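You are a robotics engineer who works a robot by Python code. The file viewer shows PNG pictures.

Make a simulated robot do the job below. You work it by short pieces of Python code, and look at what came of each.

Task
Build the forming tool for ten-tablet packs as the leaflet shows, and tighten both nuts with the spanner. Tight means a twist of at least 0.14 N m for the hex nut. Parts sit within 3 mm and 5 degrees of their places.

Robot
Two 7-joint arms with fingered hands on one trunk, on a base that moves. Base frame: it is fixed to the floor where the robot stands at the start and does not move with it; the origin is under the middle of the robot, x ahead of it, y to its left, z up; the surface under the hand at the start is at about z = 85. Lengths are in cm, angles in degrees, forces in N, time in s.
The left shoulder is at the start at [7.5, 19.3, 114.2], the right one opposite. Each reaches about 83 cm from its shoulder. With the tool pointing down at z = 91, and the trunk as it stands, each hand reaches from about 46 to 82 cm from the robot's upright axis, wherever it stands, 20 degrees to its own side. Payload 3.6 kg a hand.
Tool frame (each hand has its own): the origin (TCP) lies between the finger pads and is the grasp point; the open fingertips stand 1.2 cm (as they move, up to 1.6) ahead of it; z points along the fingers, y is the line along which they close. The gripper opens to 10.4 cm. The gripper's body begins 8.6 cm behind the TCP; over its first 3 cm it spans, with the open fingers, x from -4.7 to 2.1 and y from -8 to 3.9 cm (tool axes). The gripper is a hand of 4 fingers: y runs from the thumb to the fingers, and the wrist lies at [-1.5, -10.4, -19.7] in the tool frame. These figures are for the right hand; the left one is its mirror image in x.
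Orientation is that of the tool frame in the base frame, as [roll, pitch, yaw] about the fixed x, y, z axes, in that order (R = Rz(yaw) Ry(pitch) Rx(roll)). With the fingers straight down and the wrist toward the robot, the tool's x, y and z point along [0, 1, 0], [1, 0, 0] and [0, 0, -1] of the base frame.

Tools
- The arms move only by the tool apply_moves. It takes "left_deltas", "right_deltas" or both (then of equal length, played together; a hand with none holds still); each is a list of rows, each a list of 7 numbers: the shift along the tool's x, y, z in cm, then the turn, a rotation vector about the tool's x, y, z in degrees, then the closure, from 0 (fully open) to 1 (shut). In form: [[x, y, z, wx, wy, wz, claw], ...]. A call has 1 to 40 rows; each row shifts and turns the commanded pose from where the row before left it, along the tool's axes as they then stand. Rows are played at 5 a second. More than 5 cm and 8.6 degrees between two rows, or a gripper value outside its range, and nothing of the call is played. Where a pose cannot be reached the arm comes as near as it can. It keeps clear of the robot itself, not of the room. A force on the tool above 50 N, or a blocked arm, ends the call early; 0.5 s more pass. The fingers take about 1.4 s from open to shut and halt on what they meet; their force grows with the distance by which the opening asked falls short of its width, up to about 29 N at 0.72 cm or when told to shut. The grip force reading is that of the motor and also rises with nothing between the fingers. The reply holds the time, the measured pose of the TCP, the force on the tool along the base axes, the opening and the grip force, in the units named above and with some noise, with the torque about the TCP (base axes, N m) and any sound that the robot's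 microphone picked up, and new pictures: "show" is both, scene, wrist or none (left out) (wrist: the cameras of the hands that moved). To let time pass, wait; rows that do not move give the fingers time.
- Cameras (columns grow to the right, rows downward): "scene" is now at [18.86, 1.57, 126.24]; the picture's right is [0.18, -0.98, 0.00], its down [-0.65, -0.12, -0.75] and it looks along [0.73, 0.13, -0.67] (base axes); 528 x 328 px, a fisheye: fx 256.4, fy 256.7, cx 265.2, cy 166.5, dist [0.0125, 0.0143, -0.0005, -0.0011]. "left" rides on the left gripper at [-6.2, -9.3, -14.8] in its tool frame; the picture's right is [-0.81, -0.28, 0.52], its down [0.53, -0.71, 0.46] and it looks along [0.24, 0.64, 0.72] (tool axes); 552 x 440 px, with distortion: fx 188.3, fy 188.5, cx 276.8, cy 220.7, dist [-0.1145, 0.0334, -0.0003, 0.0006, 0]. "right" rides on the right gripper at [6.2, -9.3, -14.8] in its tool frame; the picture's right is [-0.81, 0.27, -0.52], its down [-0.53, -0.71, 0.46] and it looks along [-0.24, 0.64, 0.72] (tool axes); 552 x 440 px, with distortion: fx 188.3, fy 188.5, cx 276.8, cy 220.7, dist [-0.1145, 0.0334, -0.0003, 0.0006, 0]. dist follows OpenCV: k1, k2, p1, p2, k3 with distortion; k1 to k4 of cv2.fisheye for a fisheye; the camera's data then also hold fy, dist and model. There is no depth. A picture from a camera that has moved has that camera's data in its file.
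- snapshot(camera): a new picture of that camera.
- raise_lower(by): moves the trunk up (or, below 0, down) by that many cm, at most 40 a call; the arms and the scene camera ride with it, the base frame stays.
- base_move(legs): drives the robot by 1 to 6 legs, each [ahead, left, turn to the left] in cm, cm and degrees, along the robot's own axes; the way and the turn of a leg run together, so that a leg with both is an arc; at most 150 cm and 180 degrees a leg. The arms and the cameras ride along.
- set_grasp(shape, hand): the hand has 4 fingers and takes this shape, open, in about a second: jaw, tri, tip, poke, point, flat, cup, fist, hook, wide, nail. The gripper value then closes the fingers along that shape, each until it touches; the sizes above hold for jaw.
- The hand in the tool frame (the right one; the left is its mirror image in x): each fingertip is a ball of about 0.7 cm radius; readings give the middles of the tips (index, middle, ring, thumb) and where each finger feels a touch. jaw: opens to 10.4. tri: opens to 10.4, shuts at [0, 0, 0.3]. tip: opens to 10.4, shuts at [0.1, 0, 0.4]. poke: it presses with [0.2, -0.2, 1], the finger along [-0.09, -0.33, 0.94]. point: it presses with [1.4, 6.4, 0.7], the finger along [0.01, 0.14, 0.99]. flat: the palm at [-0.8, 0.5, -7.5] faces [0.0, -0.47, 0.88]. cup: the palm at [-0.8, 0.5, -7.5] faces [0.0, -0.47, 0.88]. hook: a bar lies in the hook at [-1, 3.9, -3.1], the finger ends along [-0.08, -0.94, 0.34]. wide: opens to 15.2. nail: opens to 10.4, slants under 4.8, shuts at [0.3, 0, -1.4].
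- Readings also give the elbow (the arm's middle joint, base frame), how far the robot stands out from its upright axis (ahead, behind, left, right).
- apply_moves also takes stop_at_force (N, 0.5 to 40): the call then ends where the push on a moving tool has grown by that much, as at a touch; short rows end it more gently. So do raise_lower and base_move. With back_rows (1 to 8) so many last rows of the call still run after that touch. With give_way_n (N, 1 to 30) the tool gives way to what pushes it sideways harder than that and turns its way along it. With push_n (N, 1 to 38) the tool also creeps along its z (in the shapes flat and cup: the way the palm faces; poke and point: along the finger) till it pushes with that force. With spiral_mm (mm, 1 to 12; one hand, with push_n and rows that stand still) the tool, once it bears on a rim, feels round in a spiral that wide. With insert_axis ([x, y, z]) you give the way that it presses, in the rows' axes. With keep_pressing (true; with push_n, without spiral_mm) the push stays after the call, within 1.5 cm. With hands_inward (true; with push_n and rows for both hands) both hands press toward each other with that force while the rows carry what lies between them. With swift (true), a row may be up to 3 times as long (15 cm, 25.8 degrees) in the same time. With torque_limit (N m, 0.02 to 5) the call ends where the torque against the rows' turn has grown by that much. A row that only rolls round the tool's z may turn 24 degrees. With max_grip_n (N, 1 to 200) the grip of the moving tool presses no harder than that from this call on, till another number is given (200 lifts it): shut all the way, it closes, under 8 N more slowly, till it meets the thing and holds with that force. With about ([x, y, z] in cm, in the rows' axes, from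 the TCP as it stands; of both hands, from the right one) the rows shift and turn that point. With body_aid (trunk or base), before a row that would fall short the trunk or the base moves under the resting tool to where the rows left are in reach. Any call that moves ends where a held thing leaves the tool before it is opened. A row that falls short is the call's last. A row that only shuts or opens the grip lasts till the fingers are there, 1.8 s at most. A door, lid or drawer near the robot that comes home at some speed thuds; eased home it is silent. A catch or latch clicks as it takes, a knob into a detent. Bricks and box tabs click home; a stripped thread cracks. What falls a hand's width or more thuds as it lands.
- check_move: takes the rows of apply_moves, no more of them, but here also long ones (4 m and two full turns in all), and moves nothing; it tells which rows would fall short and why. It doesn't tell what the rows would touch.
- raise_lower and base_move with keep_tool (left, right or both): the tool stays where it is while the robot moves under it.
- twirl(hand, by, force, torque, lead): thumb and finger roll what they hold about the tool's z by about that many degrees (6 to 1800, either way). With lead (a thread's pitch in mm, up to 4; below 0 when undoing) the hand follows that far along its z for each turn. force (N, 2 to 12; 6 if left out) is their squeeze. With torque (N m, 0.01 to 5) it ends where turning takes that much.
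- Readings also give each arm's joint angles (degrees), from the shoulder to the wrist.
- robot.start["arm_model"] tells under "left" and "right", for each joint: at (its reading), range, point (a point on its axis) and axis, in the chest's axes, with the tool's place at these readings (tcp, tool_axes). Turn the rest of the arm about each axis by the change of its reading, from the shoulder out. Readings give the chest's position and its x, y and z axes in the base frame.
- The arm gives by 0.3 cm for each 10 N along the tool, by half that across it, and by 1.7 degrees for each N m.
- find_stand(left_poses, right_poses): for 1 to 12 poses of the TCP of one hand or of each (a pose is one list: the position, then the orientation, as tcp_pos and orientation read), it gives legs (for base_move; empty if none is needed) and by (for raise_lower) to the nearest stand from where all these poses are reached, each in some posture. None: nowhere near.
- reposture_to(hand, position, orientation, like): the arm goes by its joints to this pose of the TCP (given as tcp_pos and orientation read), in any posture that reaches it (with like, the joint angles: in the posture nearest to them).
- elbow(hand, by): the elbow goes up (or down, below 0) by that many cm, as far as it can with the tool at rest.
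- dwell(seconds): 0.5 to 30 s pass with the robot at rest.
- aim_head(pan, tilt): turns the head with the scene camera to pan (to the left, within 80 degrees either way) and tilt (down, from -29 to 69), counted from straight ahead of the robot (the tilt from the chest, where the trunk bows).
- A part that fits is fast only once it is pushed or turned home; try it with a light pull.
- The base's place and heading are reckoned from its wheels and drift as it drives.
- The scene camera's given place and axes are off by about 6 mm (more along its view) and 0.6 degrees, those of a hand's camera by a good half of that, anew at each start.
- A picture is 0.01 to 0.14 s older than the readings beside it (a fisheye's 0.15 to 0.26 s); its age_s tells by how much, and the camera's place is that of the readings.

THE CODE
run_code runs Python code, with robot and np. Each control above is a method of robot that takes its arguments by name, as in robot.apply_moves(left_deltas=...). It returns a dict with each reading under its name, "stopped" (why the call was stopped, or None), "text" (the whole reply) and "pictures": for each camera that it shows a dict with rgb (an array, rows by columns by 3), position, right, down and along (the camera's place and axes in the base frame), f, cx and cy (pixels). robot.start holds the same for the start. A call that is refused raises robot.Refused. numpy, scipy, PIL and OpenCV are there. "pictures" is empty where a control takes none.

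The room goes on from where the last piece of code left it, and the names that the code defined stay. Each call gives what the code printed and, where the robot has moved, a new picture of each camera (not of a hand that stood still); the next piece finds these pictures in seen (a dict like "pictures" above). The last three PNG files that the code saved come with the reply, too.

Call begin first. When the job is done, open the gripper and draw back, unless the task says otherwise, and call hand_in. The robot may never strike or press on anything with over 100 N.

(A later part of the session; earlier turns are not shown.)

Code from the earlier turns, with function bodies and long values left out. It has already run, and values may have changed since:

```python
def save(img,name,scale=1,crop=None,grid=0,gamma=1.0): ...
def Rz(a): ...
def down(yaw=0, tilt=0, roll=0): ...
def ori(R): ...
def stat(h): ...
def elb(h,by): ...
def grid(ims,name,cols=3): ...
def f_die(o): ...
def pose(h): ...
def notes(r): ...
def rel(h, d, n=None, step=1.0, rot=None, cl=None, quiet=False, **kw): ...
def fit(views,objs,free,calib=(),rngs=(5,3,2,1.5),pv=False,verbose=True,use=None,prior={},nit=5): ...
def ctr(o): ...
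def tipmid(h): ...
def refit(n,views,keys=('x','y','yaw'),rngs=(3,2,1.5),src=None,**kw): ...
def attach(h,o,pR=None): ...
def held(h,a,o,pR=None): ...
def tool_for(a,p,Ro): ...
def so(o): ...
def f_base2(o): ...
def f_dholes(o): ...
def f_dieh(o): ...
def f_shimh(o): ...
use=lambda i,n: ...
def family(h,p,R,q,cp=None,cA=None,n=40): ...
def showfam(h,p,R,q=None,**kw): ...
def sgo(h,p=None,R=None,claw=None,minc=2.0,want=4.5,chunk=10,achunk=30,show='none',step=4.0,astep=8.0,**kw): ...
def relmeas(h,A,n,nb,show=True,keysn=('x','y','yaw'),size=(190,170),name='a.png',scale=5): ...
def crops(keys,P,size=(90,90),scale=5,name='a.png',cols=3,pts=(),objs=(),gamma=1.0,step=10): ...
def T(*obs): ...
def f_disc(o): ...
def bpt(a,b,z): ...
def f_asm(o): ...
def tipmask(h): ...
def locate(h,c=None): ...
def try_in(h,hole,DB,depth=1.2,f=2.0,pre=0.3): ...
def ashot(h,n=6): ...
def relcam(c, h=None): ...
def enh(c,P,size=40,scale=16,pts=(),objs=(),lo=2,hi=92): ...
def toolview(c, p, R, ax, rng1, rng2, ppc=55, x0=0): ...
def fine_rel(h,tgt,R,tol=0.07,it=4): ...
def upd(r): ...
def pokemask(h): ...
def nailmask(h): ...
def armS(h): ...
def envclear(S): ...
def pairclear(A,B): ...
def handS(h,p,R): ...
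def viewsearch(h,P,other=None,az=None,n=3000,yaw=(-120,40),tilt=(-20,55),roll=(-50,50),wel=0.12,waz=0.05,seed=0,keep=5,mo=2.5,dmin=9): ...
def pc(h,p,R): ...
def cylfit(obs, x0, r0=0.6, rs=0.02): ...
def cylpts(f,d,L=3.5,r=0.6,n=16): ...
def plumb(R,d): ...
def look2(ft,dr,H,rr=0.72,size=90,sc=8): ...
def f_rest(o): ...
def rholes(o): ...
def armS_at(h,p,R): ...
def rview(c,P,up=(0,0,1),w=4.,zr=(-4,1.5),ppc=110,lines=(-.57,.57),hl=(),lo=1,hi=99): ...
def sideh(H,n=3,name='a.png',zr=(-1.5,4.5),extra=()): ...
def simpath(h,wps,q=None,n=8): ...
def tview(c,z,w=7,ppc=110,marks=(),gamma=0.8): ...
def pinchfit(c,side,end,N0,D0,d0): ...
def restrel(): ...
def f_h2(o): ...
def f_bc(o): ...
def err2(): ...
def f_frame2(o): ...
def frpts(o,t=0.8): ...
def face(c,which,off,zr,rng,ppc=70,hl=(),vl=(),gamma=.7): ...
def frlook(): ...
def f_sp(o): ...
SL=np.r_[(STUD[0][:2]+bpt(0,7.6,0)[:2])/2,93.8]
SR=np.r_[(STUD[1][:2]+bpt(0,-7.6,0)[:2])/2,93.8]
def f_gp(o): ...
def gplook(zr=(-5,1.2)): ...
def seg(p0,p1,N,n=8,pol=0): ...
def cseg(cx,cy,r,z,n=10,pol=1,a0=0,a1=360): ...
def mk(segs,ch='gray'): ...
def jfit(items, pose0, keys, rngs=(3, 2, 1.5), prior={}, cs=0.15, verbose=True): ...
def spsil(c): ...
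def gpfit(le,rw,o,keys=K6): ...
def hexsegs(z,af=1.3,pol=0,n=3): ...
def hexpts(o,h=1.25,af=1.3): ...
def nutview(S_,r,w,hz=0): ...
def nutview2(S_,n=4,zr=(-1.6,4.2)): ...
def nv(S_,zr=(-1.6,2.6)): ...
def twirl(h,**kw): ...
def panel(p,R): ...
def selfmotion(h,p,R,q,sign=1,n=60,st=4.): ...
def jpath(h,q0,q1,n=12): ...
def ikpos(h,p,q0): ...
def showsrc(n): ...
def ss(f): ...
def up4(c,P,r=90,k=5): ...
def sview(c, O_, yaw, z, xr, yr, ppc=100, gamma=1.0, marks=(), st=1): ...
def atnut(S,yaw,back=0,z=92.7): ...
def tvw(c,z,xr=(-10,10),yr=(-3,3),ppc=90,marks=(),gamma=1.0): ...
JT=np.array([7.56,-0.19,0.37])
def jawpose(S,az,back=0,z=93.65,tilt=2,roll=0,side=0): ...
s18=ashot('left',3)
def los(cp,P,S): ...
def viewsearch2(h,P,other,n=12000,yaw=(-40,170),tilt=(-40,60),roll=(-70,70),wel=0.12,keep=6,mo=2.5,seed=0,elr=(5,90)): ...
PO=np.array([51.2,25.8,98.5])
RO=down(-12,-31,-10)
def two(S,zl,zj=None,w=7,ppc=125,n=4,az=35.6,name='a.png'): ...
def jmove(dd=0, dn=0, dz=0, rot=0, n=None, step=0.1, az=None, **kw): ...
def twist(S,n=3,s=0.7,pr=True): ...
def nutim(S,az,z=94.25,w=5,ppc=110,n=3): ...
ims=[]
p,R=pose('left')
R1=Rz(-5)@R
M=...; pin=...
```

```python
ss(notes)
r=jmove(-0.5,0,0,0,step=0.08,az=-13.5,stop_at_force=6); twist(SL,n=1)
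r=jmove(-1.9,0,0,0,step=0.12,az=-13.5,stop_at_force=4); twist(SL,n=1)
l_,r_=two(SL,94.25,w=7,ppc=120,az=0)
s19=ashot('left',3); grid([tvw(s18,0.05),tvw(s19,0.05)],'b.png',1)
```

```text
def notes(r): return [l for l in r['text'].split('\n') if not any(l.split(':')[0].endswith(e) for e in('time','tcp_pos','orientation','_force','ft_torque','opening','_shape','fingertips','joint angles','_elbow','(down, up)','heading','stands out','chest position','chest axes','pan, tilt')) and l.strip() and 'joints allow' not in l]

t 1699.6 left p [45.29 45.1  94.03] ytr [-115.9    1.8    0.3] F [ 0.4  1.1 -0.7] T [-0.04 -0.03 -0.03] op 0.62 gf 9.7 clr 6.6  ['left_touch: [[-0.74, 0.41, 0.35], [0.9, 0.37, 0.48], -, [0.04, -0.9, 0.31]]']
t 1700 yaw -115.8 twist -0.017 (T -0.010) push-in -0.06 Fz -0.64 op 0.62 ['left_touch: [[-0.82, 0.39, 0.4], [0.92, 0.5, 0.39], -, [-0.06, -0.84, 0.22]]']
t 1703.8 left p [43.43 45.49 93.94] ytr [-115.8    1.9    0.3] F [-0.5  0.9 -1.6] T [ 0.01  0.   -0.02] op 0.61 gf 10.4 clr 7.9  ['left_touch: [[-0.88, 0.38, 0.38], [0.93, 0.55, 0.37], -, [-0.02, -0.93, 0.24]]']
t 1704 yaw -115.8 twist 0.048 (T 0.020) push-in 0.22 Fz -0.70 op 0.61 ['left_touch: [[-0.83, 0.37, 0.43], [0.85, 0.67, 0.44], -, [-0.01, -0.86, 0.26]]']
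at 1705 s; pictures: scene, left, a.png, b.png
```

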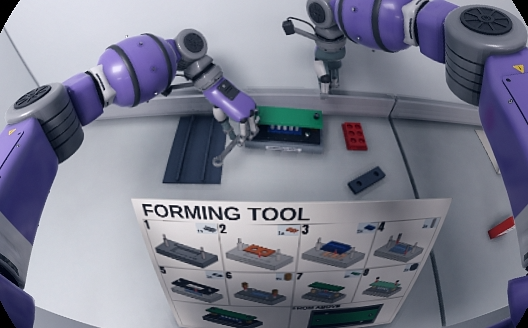

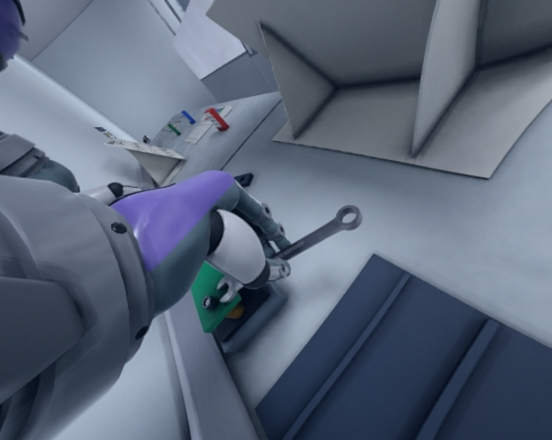

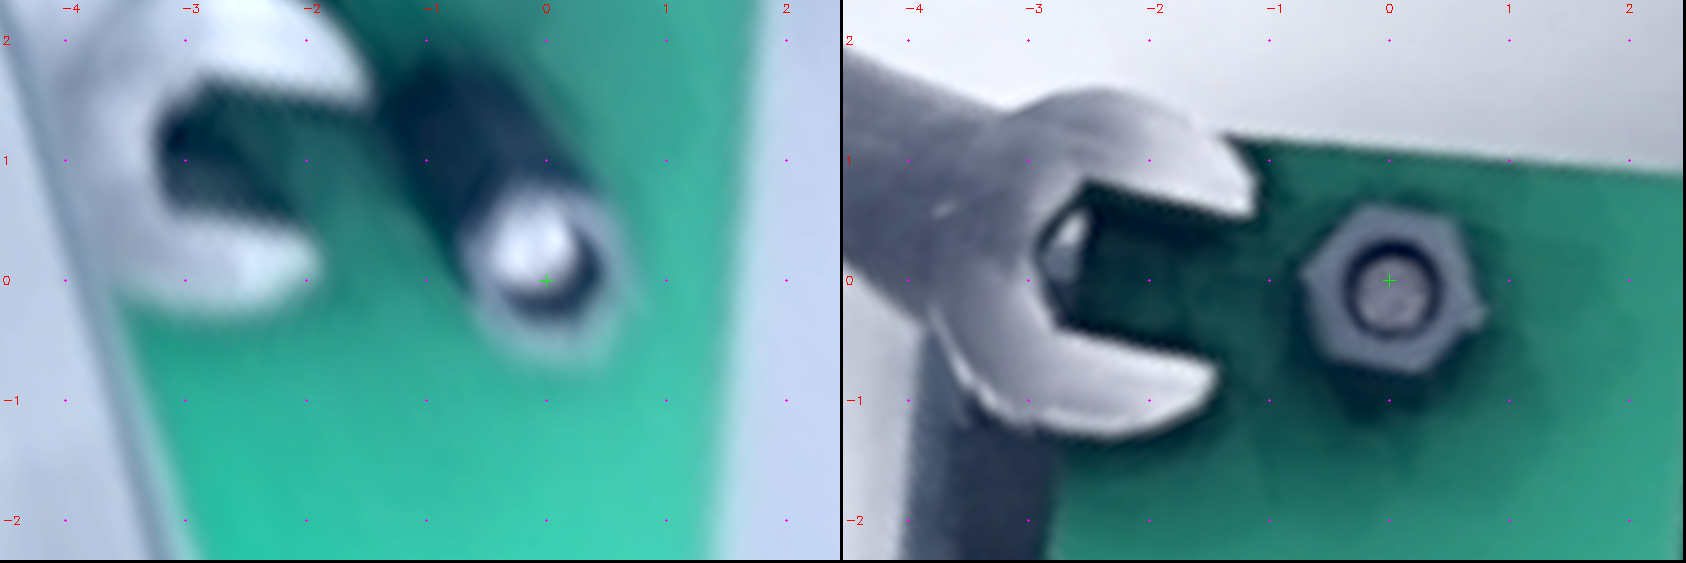

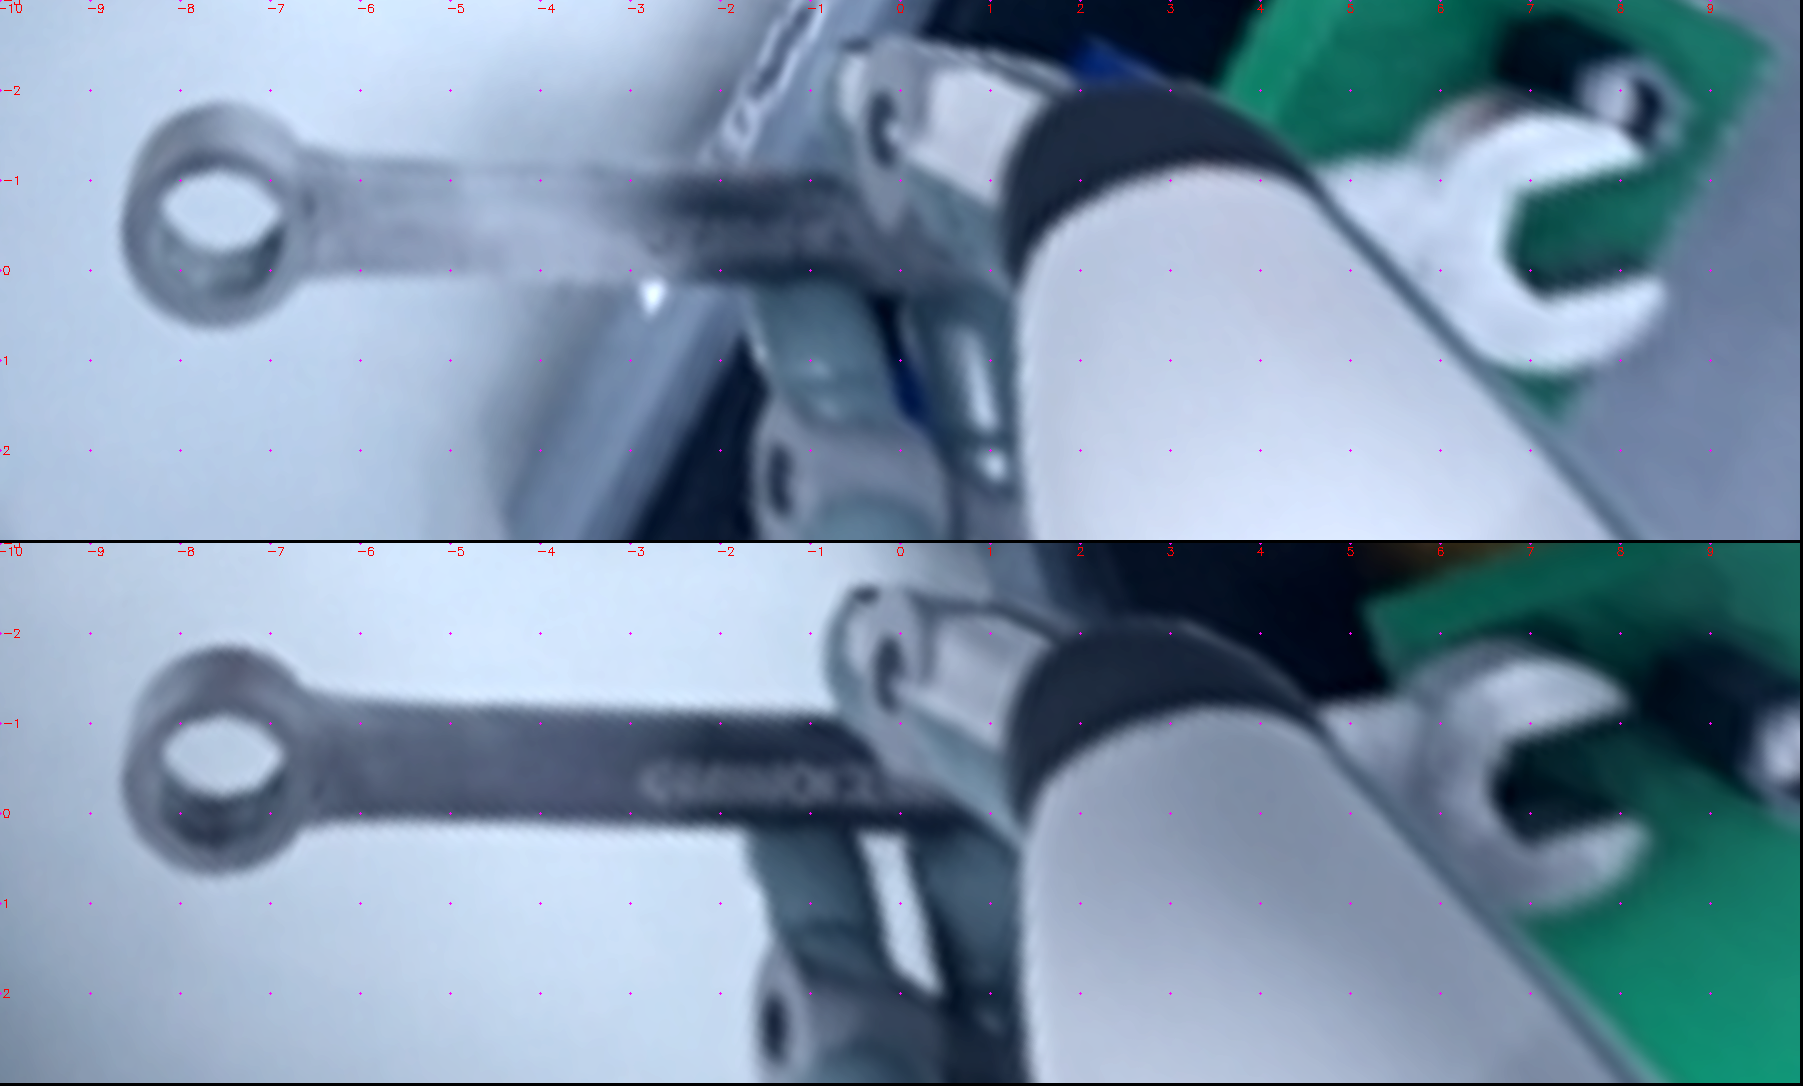

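```python
r=rel('left',[0,0,3],step=0.5,stop_at_force=4,quiet=True)
PO2=PO+(SR-SL)+[0.3,-0.3,0]
simpath('right',[(PO2,RO)],n=5)
sgo('right',PO2,RO)
upd(robot.dwell(seconds=.5)); r_=ashot('right',5)
save(sview(r_,SR,41.5,94.25,(-2,2),(-2,2),180,gamma=.75,marks=[(0,0)]),'a.png')
q=simpath('left',[((43,40,97.5),down(-75,3)),jawpose(SR,41.5,2.4,96.2,3),jawpose(SR,41.5,0,93.8,3),jawpose(SR,20,0,93.8,3),jawpose(SR,-5,0,93.8,3)],n=6)
```

```text
[50.1 10.4 98.5] [-12. -31. -10.] q [ 116.   33. -120.   57.   99.  -72.   30.] clr 9.8 err 0.00 min|q6| 72 el [ 25.   5. 128.]
right at [50.01 10.12 98.54] [-12.2 -30.9 -10.1] q [ 116.   33. -120.   58.  100.  -72.   30.] clear 10.9 op 2.83 F [-0.  -0.5  0.1]
   [43.  40.  97.5] [-75.   3.   0.] q [103.  34. -99.  90. 103. -41. -29.] clr 9.6 err 0.01 min|q6| 41 el [ 23.  73. 123.]
   [42.8 21.3 96.6] [-60.   3.   0.] q [ 106.    4. -107.   78.   77.  -34.   22.] clr 7.0 err 0.00 min|q6| 33 el [ 28.  58. 124.]
   [44.6 22.9 94.2] [-60.   3.   0.] q [ 103.    5. -108.   73.   81.  -32.   15.] clr 5.8 err 0.01 min|q6| 32 el [ 28.  58. 123.]
   [43.6 25.5 94.2] [-82.   3.   0.] q [ 97.   9. -97.  68. 104. -42. -33.] clr 4.2 err 0.00 min|q6| 32 el [ 27.  60. 120.]
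   [43.8 28.8 94.2] [-107.    3.    0.] q [ 94.   5. -88.  51. 117. -65. -73.] clr 2.5 err 0.00 min|q6| 45 el [ 27.  58. 118.]
at 1709 s; pictures: scene, right, left, a.png
```

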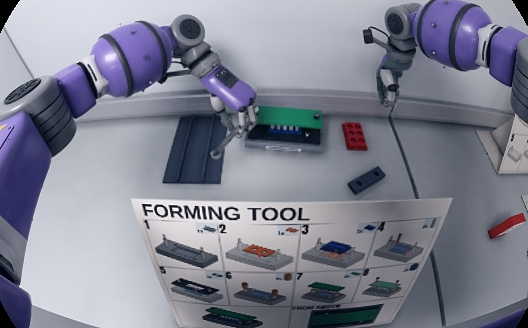

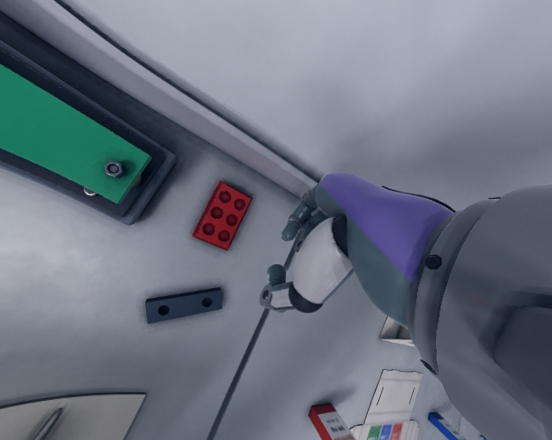

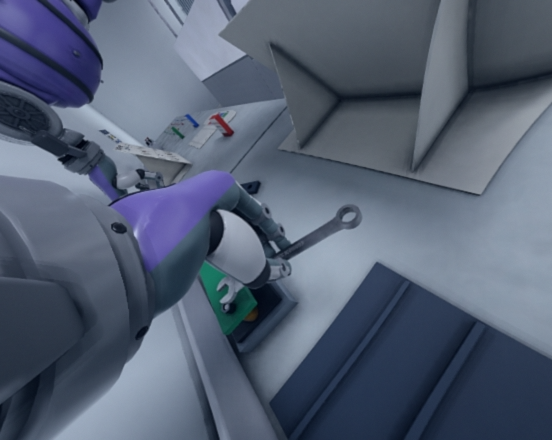

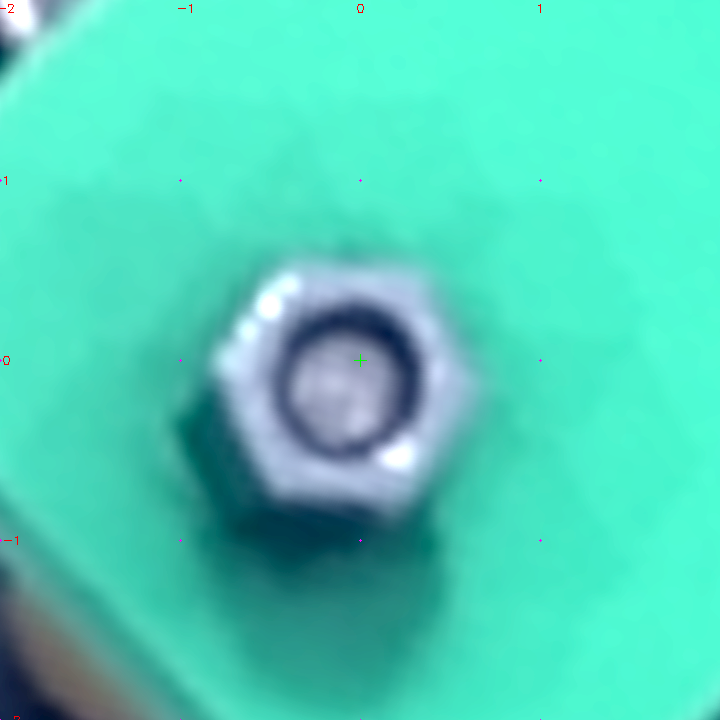

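```python
sgo('left',(43,40,97.5),down(-75,3),step=2,astep=4); elb('left',4)
pb,Rb=jawpose(SR,36.5-1.5,2.4,96.0,3.5)
print(pc('left',pb,Rb))
sgo('left',pb,Rb,step=2,astep=4); elb('left',3)
print(pc('left',*pose('left')))
l_,r_=two(SR,94.25,96.0,az=36.5)
```

```text
left at [42.93 40.01 97.47] [-74.9   2.5  -0. ] q [ 104.   34. -101.   90.  104.  -40.  -28.] clear 11.2 op 0.68 F [ 0.4  0.  -0.6]
left q [ 114.   31. -115.   90.  118.  -32.  -34.] clear 12.3 el [ 24.1  71.9 127.6]
(4.3, 4.9, 10.8, np.float64(0.0))
left at [42.06 22.54 96.29] [-67.    3.5   0.1] q [ 113.    4. -118.   79.   94.  -24.    9.] clear 9.3 op 0.67 F [-0.3  0.6 -1.6]
left q [ 119.   -0. -127.   79.  107.  -16.    5.] clear 10.8 el [ 27.4  55.6 130.3]
(4.4, 4.7, 10.7, np.float64(0.0))
at 1717 s; pictures: scene, left, a.png
```

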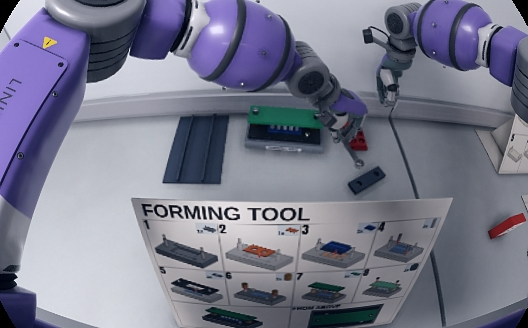

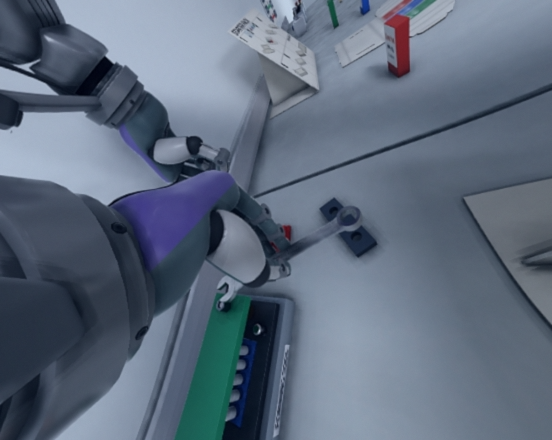

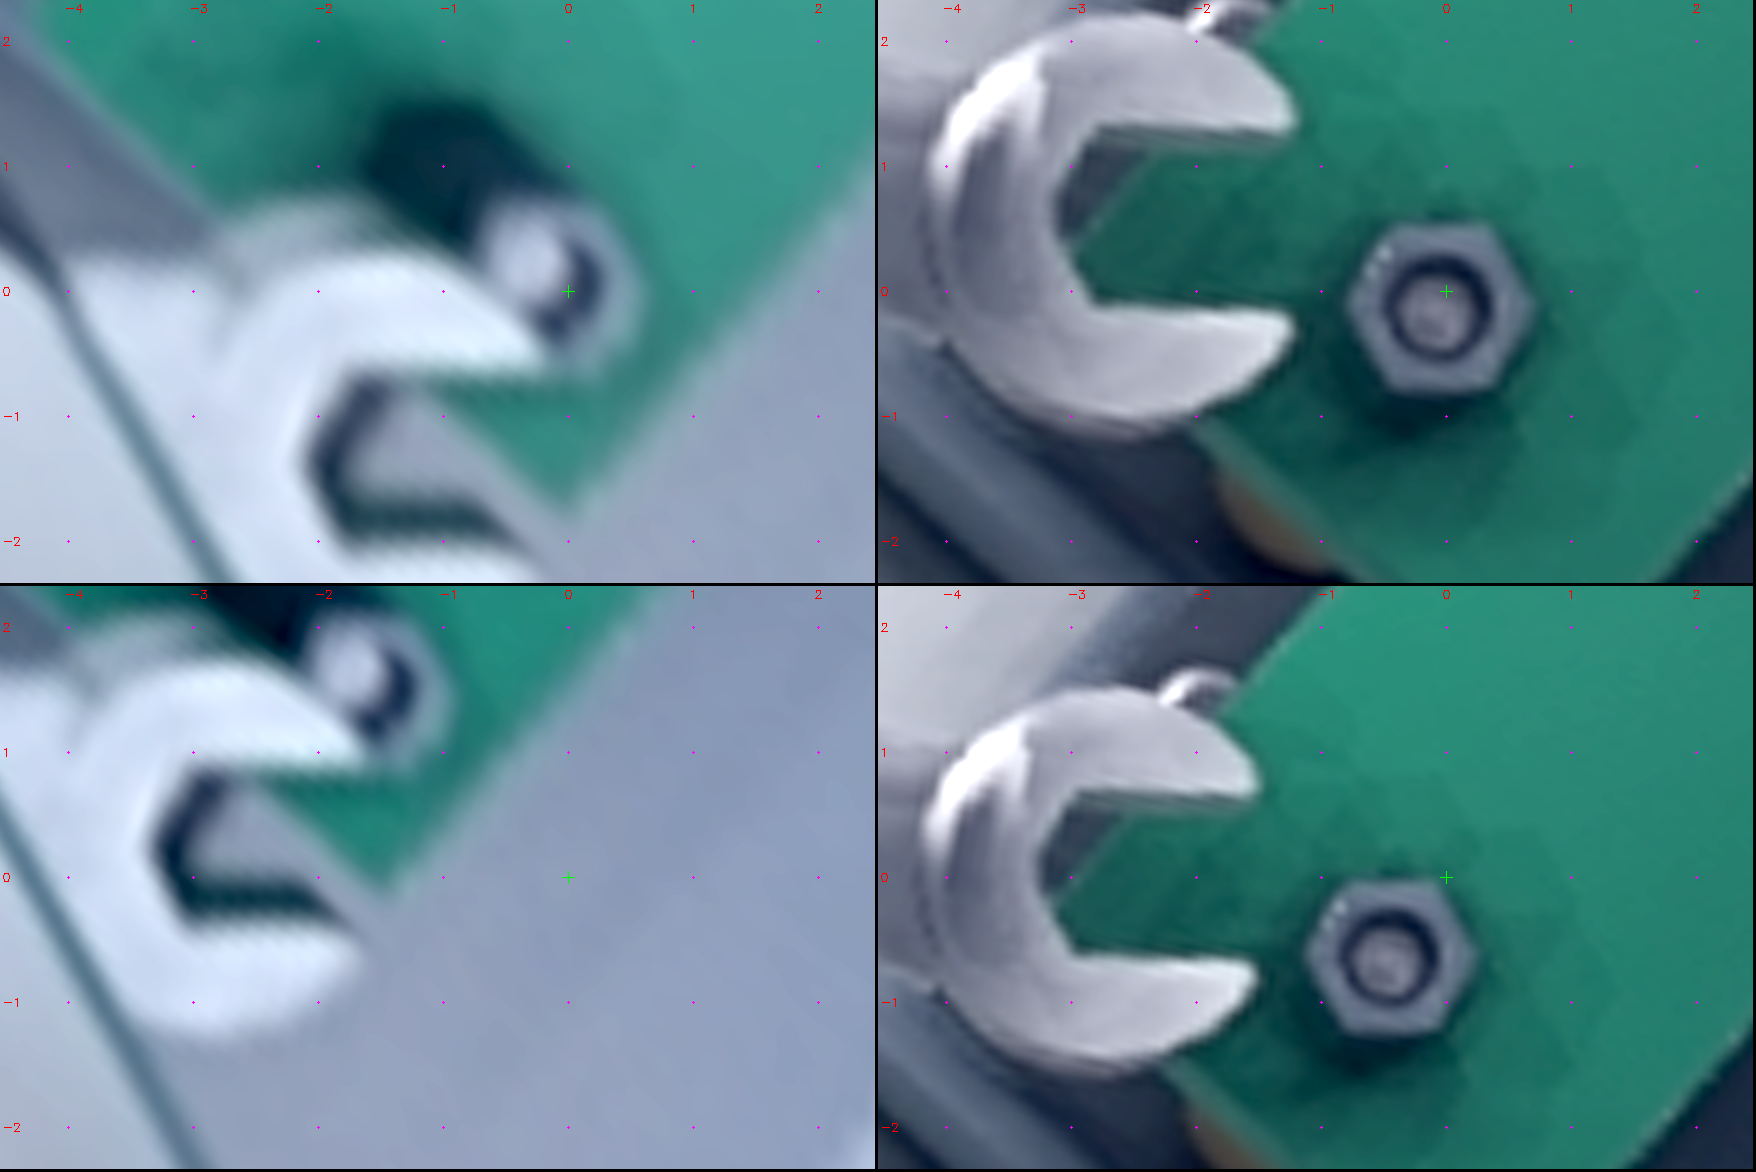

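```python
r=jmove(0.3,-0.08,-2.08,2.0,step=0.25,az=36.5,stop_at_force=3)
l_,r_=two(SR,94.25,93.9,w=6,ppc=145,az=36.5)
```

```text
t 1719.7 left p [42.54 22.21 94.39] ytr [-65.1   3.6   0.2] F [-0.8 -0.7  0.2] T [ 0.02 -0.02  0.02] op 0.71 gf 10.1 clr 8.0  ['left_touch: [[-0.88, 0.48, 0.38], [0.95, 0.48, 0.42], -, [-0.11, -0.79, 0.29]]']
at 1720 s; pictures: scene, left, a.png
```

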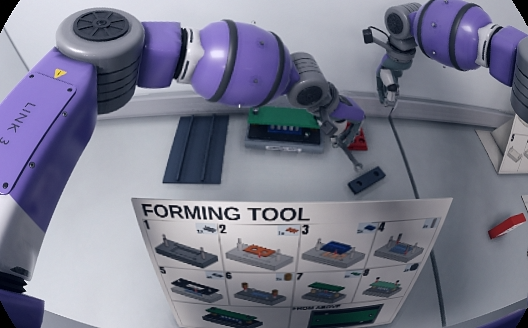

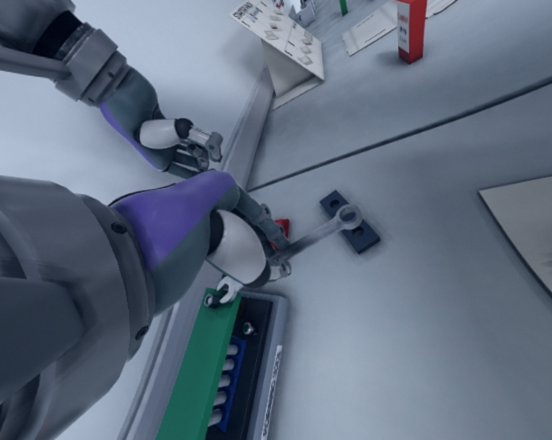

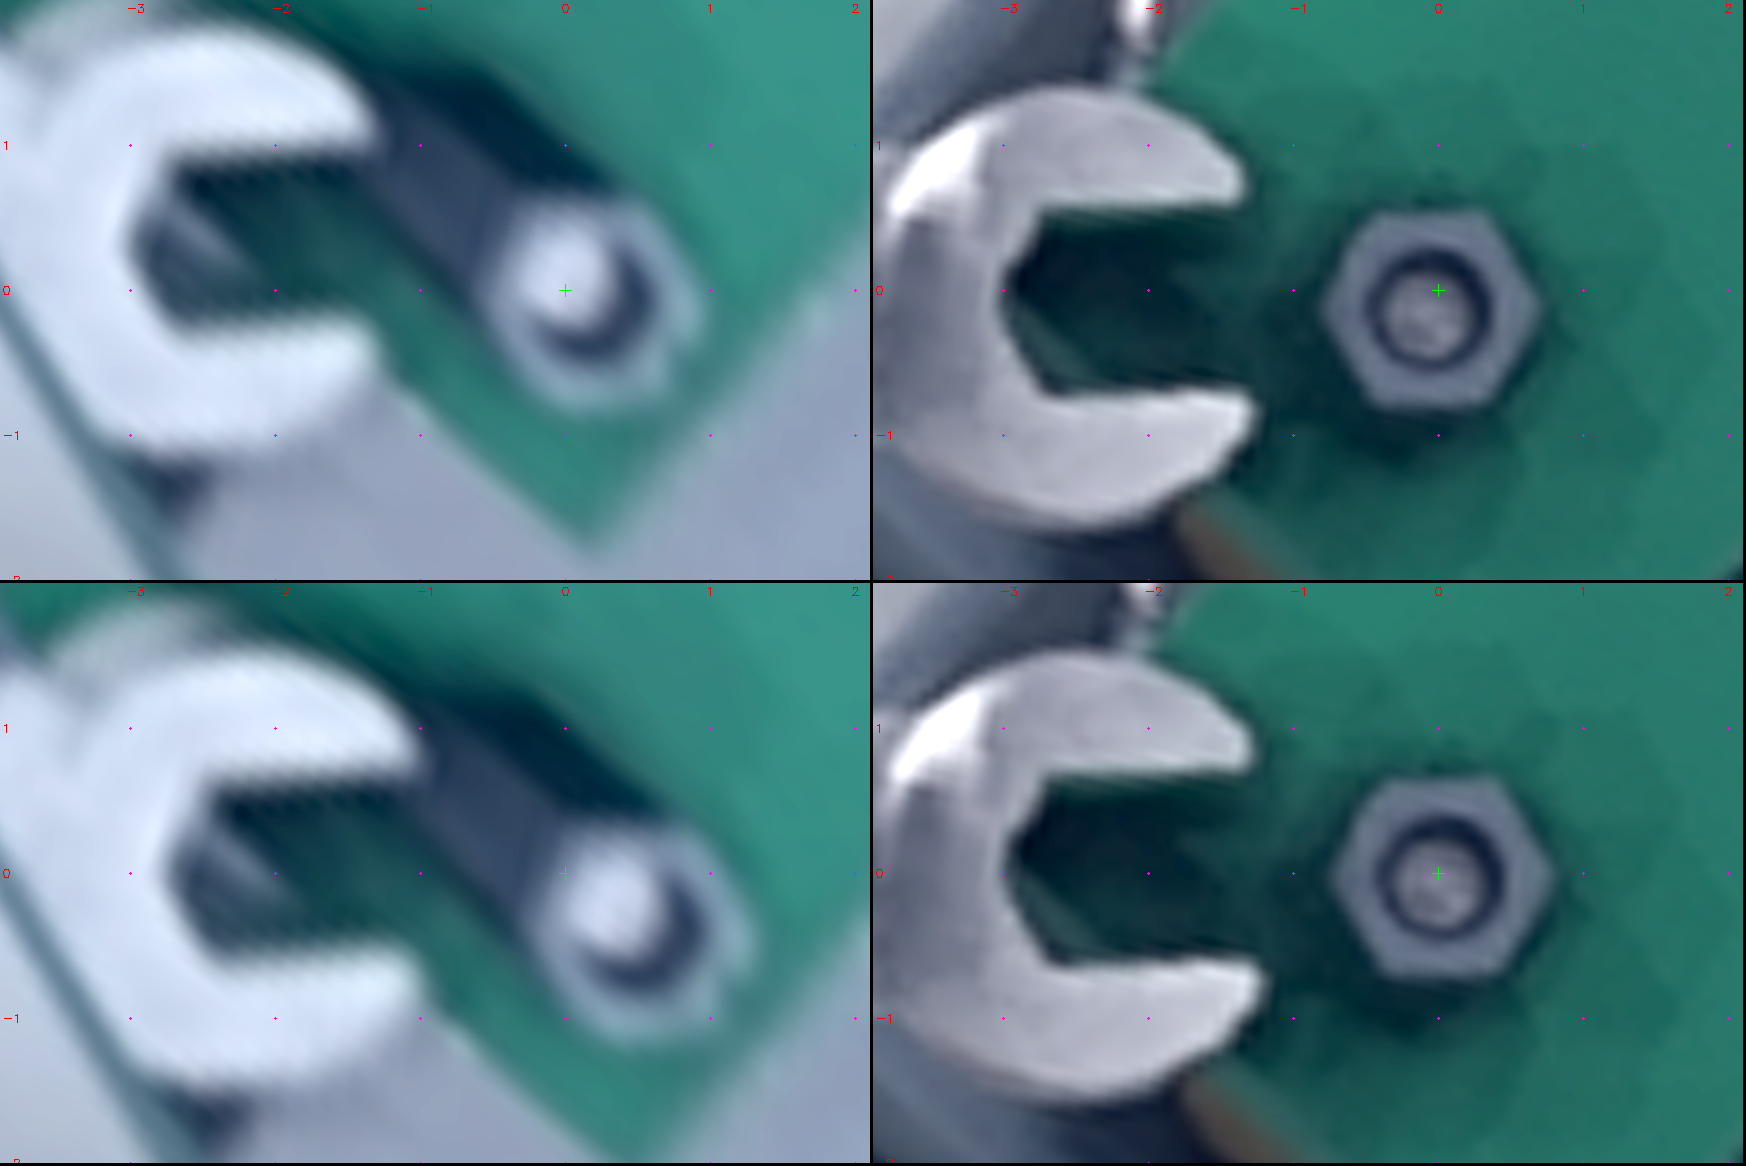

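```python
r=jmove(0.6,-0.16,0,-1.2,step=0.1,az=36.5,stop_at_force=3)
l_,r_=two(SR,94.25,93.93,w=5,ppc=170,az=36.5)
```

```text
t 1721.9 left p [42.97 22.46 94.34] ytr [-66.    3.6   0.1] F [ 0.3 -0.2 -0.5] T [0.02 0.02 0.01] op 0.77 gf 9.6 clr 7.6  ['left_touch: [[-0.79, 0.51, 0.35], [0.94, 0.48, 0.36], -, [-0.08, -0.86, 0.28]]']
at 1722 s; pictures: scene, left, a.png
```

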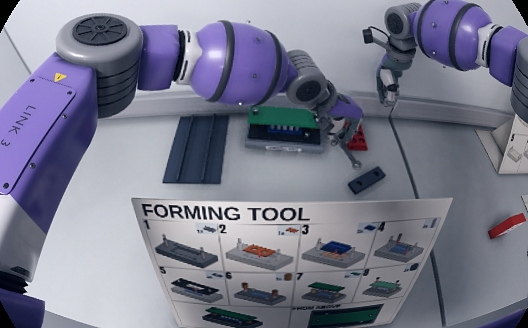

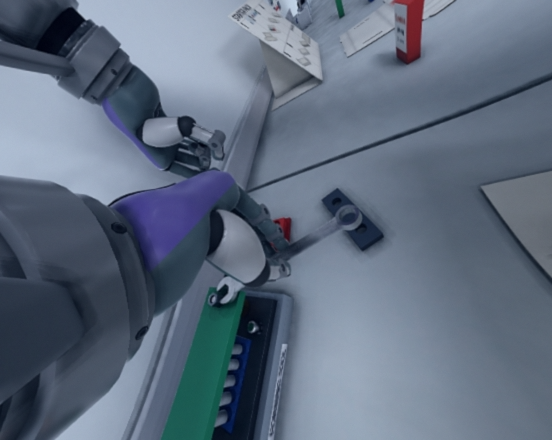

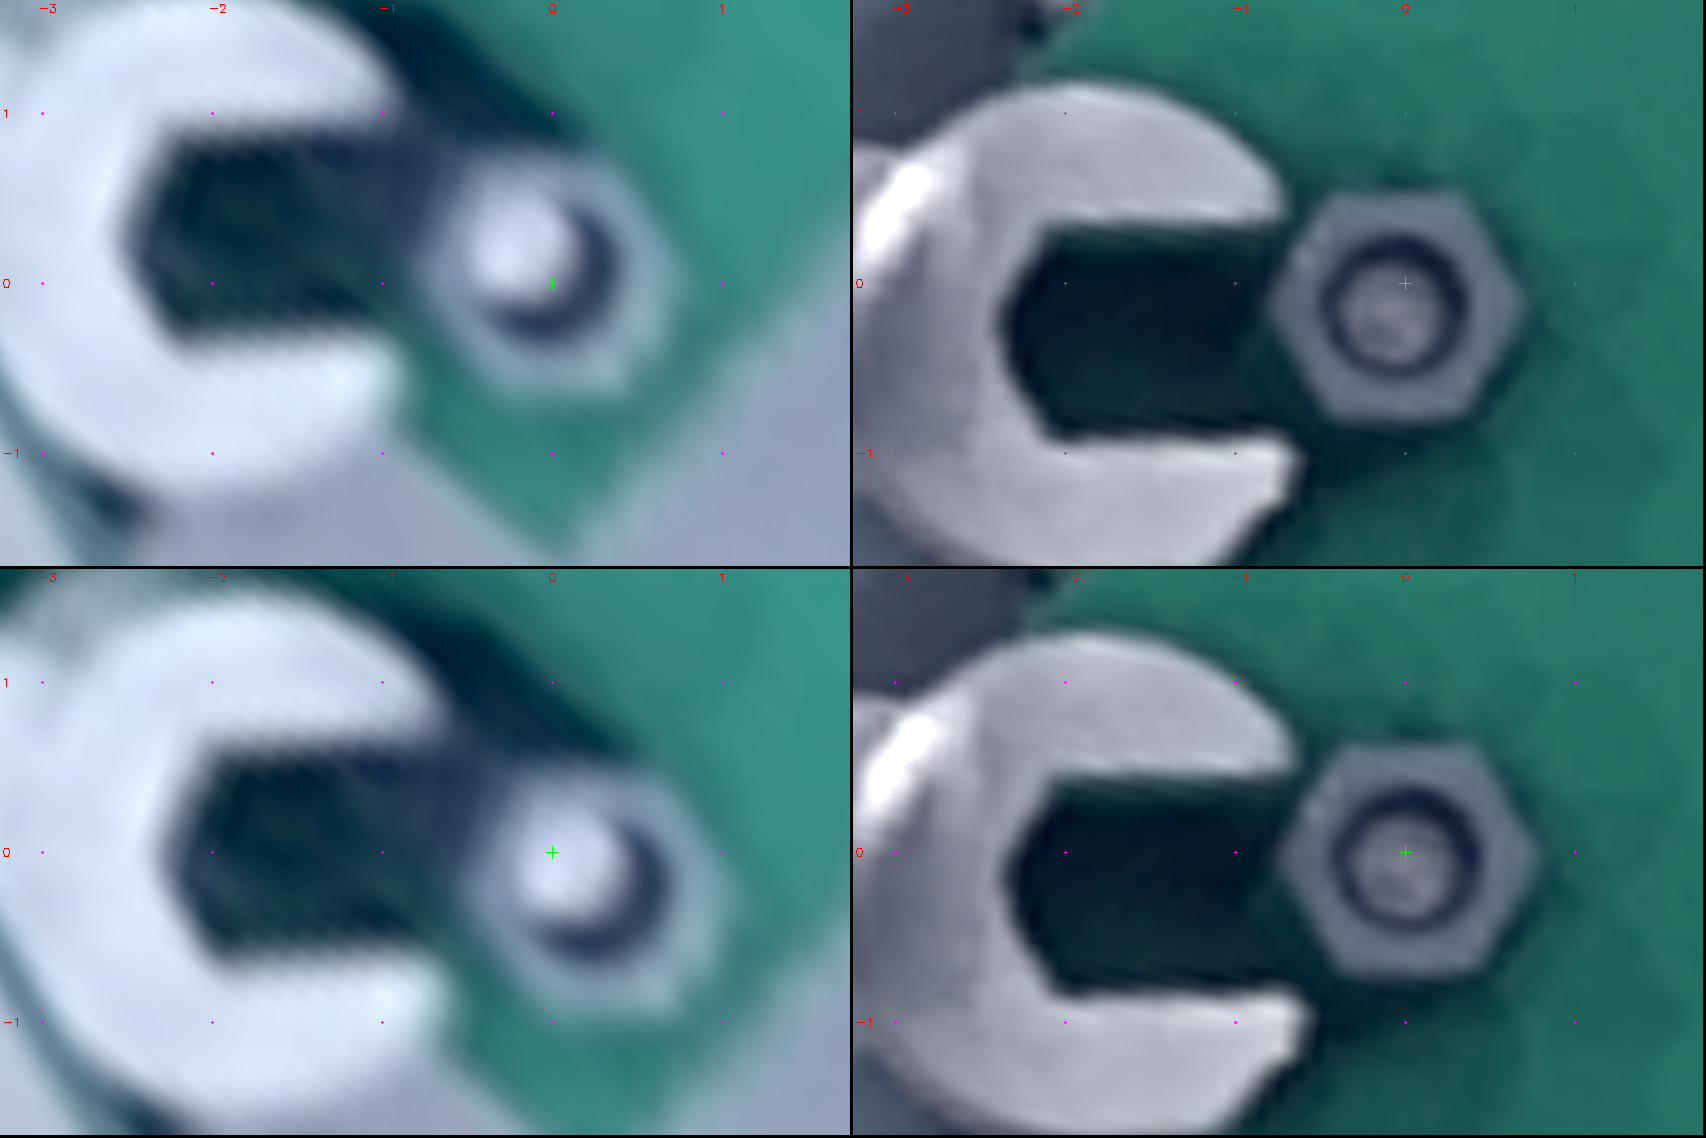

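```python
r=jmove(0.2,0.035,0,-0.4,n=4,az=36.5,stop_at_force=3,quiet=True); twist(SR,n=1); im0=nutim(SR,36.5,ppc=170)
r=jmove(1.3,0,0,0,step=0.08,az=36.5,stop_at_force=3); twist(SR,n=2)
grid([im0,nutim(SR,36.5,ppc=170)],'a.png',2)
```

```text
t 1724 yaw -66.6 twist 0.013 (T 0.010) push-in -0.15 Fz -0.57 op 0.65 ['left_touch: [[-0.77, 0.39, 0.37], [0.95, 0.49, 0.46], -, [0.04, -0.91, 0.27]]']
t 1728.0 left p [44.09 23.56 94.21] ytr [-66.5   3.5   0.1] F [-0.7  0.1 -0.6] T [-0.02  0.   -0.02] op 0.61 gf 10.3 clr 7.2  ['left_touch: [[-0.78, 0.51, 0.49], [0.88, 0.51, 0.34], -, [-0.08, -0.79, 0.34]]']
t 1729 yaw -66.5 twist 0.021 (T 0.010) push-in -0.22 Fz -0.56 op 0.61 ['left_touch: [[-0.8, 0.43, 0.4], [0.92, 0.46, 0.48], -, [-0.08, -0.83, 0.34]]']
at 1729 s; pictures: scene, left, a.png
```

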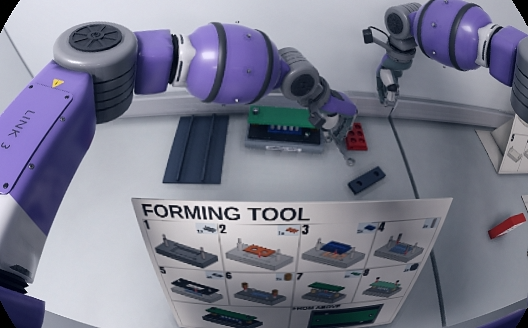

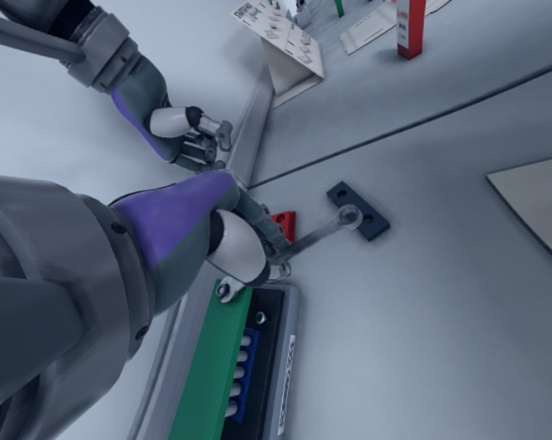

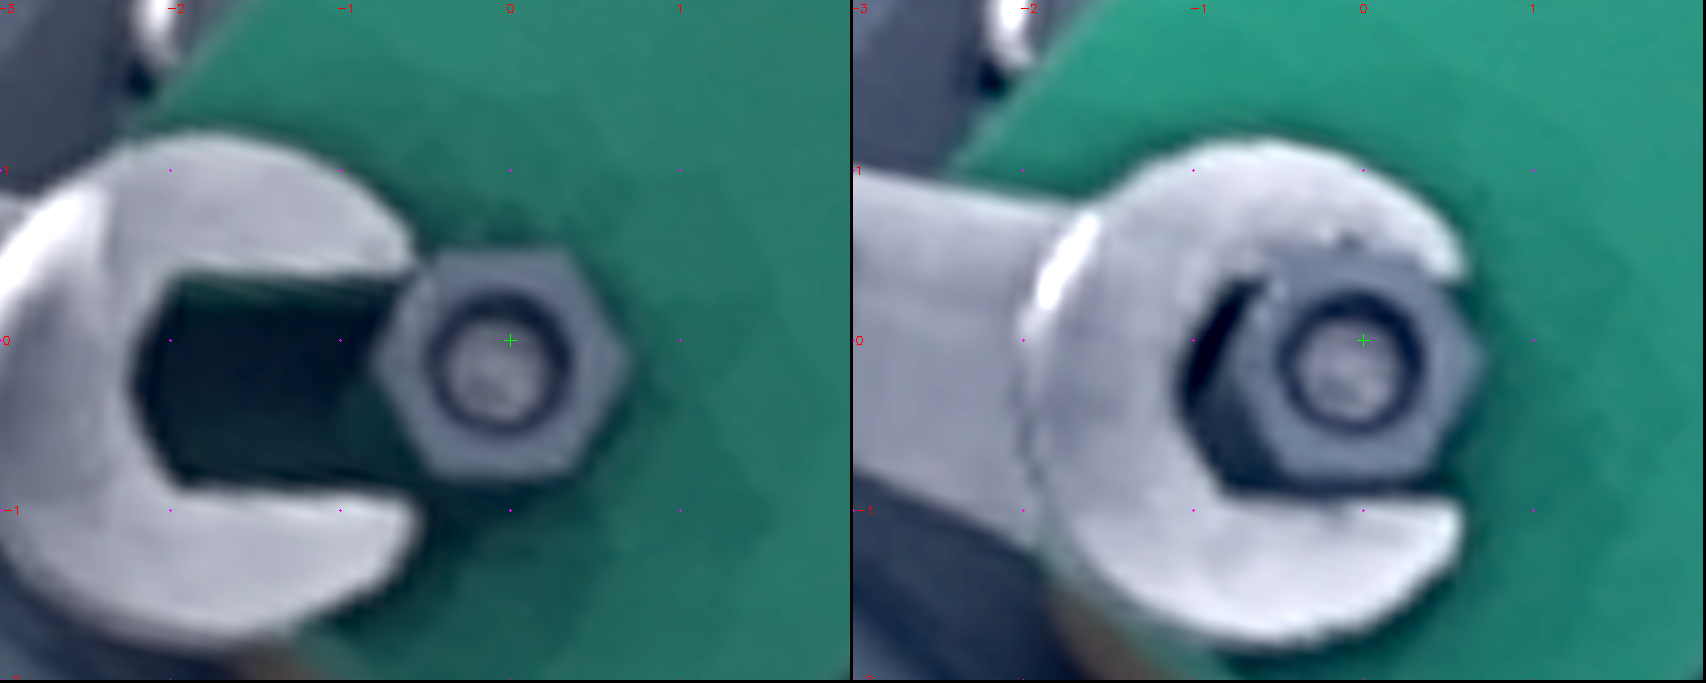

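```python
jmove(0.18,0,0,0,n=3,az=36.5,quiet=True,stop_at_force=3); M,pin,fz=twist(SR,n=2); ims=[nutim(SR,36.5)]; logR=[]
for k in range(8):
    st_=-3.0 if k<2 else -4.0
    p,R=pose('left'); R1=Rz(st_)@R; p1=p+R@JT-R1@JT; c_=pc('left',p1,R1)
    if c_[0]<1.5 or c_[2]<3 or c_[3]>0.3 or c_[1]<0.5: print('room',c_); break
    r=jmove(0.04 if pin<0 else (-0.03 if pin>1.8 else 0),0,0,st_,n=5,stop_at_force=4,quiet=True); M,pin,fz=twist(SR,n=4,s=0.5); ims.append(nutim(SR,36.5)); print('   ',c_)
    logR.append((ori(pose('left')[1])[0],M))
    if M>0.185 or r['stopped']: break
grid(ims,'a.png',3)
```

```text
t 1732 yaw -66.5 twist 0.023 (T 0.030) push-in 0.96 Fz -0.84 op 0.70 ['left_touch: [[-0.86, 0.58, 0.42], [0.91, 0.64, 0.36], -, [-0.08, -0.72, 0.35]]']
t 1735 yaw -69.7 twist 0.091 (T 0.020) push-in 1.25 Fz -0.95 op 0.73 ['left_touch: [[-1.01, 0.45, 0.35], [0.88, 0.6, 0.41], -, [-0.09, -0.74, 0.39]]']
    (5.8, 2.8, 6.6, np.float64(0.0))
t 1739 yaw -72.4 twist 0.081 (T 0.013) push-in -0.40 Fz -1.00 op 0.67 ['left_touch: [[-1.0, 0.47, 0.46], [0.96, 0.51, 0.42], -, [-0.02, -0.8, 0.26]]']
    (6.2, 2.7, 6.1, np.float64(0.0))
t 1742 yaw -76.8 twist 0.134 (T 0.025) push-in 1.13 Fz -0.76 op 0.70 ['left_touch: [[-0.97, 0.52, 0.5], [0.9, 0.59, 0.45], -, [-0.13, -0.81, 0.4]]']
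    (6.5, 2.7, 5.5, np.float64(0.0))
t 1746 yaw -80.5 twist 0.122 (T 0.020) push-in 1.26 Fz -0.89 op 0.65 ['left_touch: [[-0.96, 0.49, 0.48], [0.86, 0.58, 0.4], -, [-0.16, -0.84, 0.26]]']
    (7.0, 2.6, 4.9, np.float64(0.0))
t 1749 yaw -84.8 twist 0.123 (T -0.003) push-in 0.93 Fz -0.93 op 0.66 ['left_touch: [[-0.82, 0.49, 0.41], [0.9, 0.6, 0.42], -, [-0.07, -0.8, 0.27]]']
    (7.7, 2.7, 4.6, np.float64(0.0))
t 1753 yaw -88.7 twist 0.156 (T 0.018) push-in 1.73 Fz -1.04 op 0.66 ['left_touch: [[-0.84, 0.53, 0.54], [0.89, 0.6, 0.4], -, [-0.02, -0.78, 0.26]]']
    (8.3, 2.7, 4.2, np.float64(0.0))
t 1756 yaw -92.5 twist 0.166 (T 0.013) push-in 2.30 Fz -0.79 op 0.69 ['left_touch: [[-0.81, 0.5, 0.53], [0.82, 0.63, 0.45], -, [-0.04, -0.83, 0.24]]']
    (8.8, 2.7, 3.8, np.float64(0.0))
t 1759 yaw -96.5 twist 0.191 (T 0.013) push-in 1.08 Fz -0.61 op 0.63 ['left_touch: [[-1.01, 0.49, 0.39], [0.89, 0.45, 0.37], -, [-0.01, -0.74, 0.26]]']
    (9.2, 2.8, 3.5, np.float64(0.0))
at 1759 s; pictures: scene, left, a.png
```

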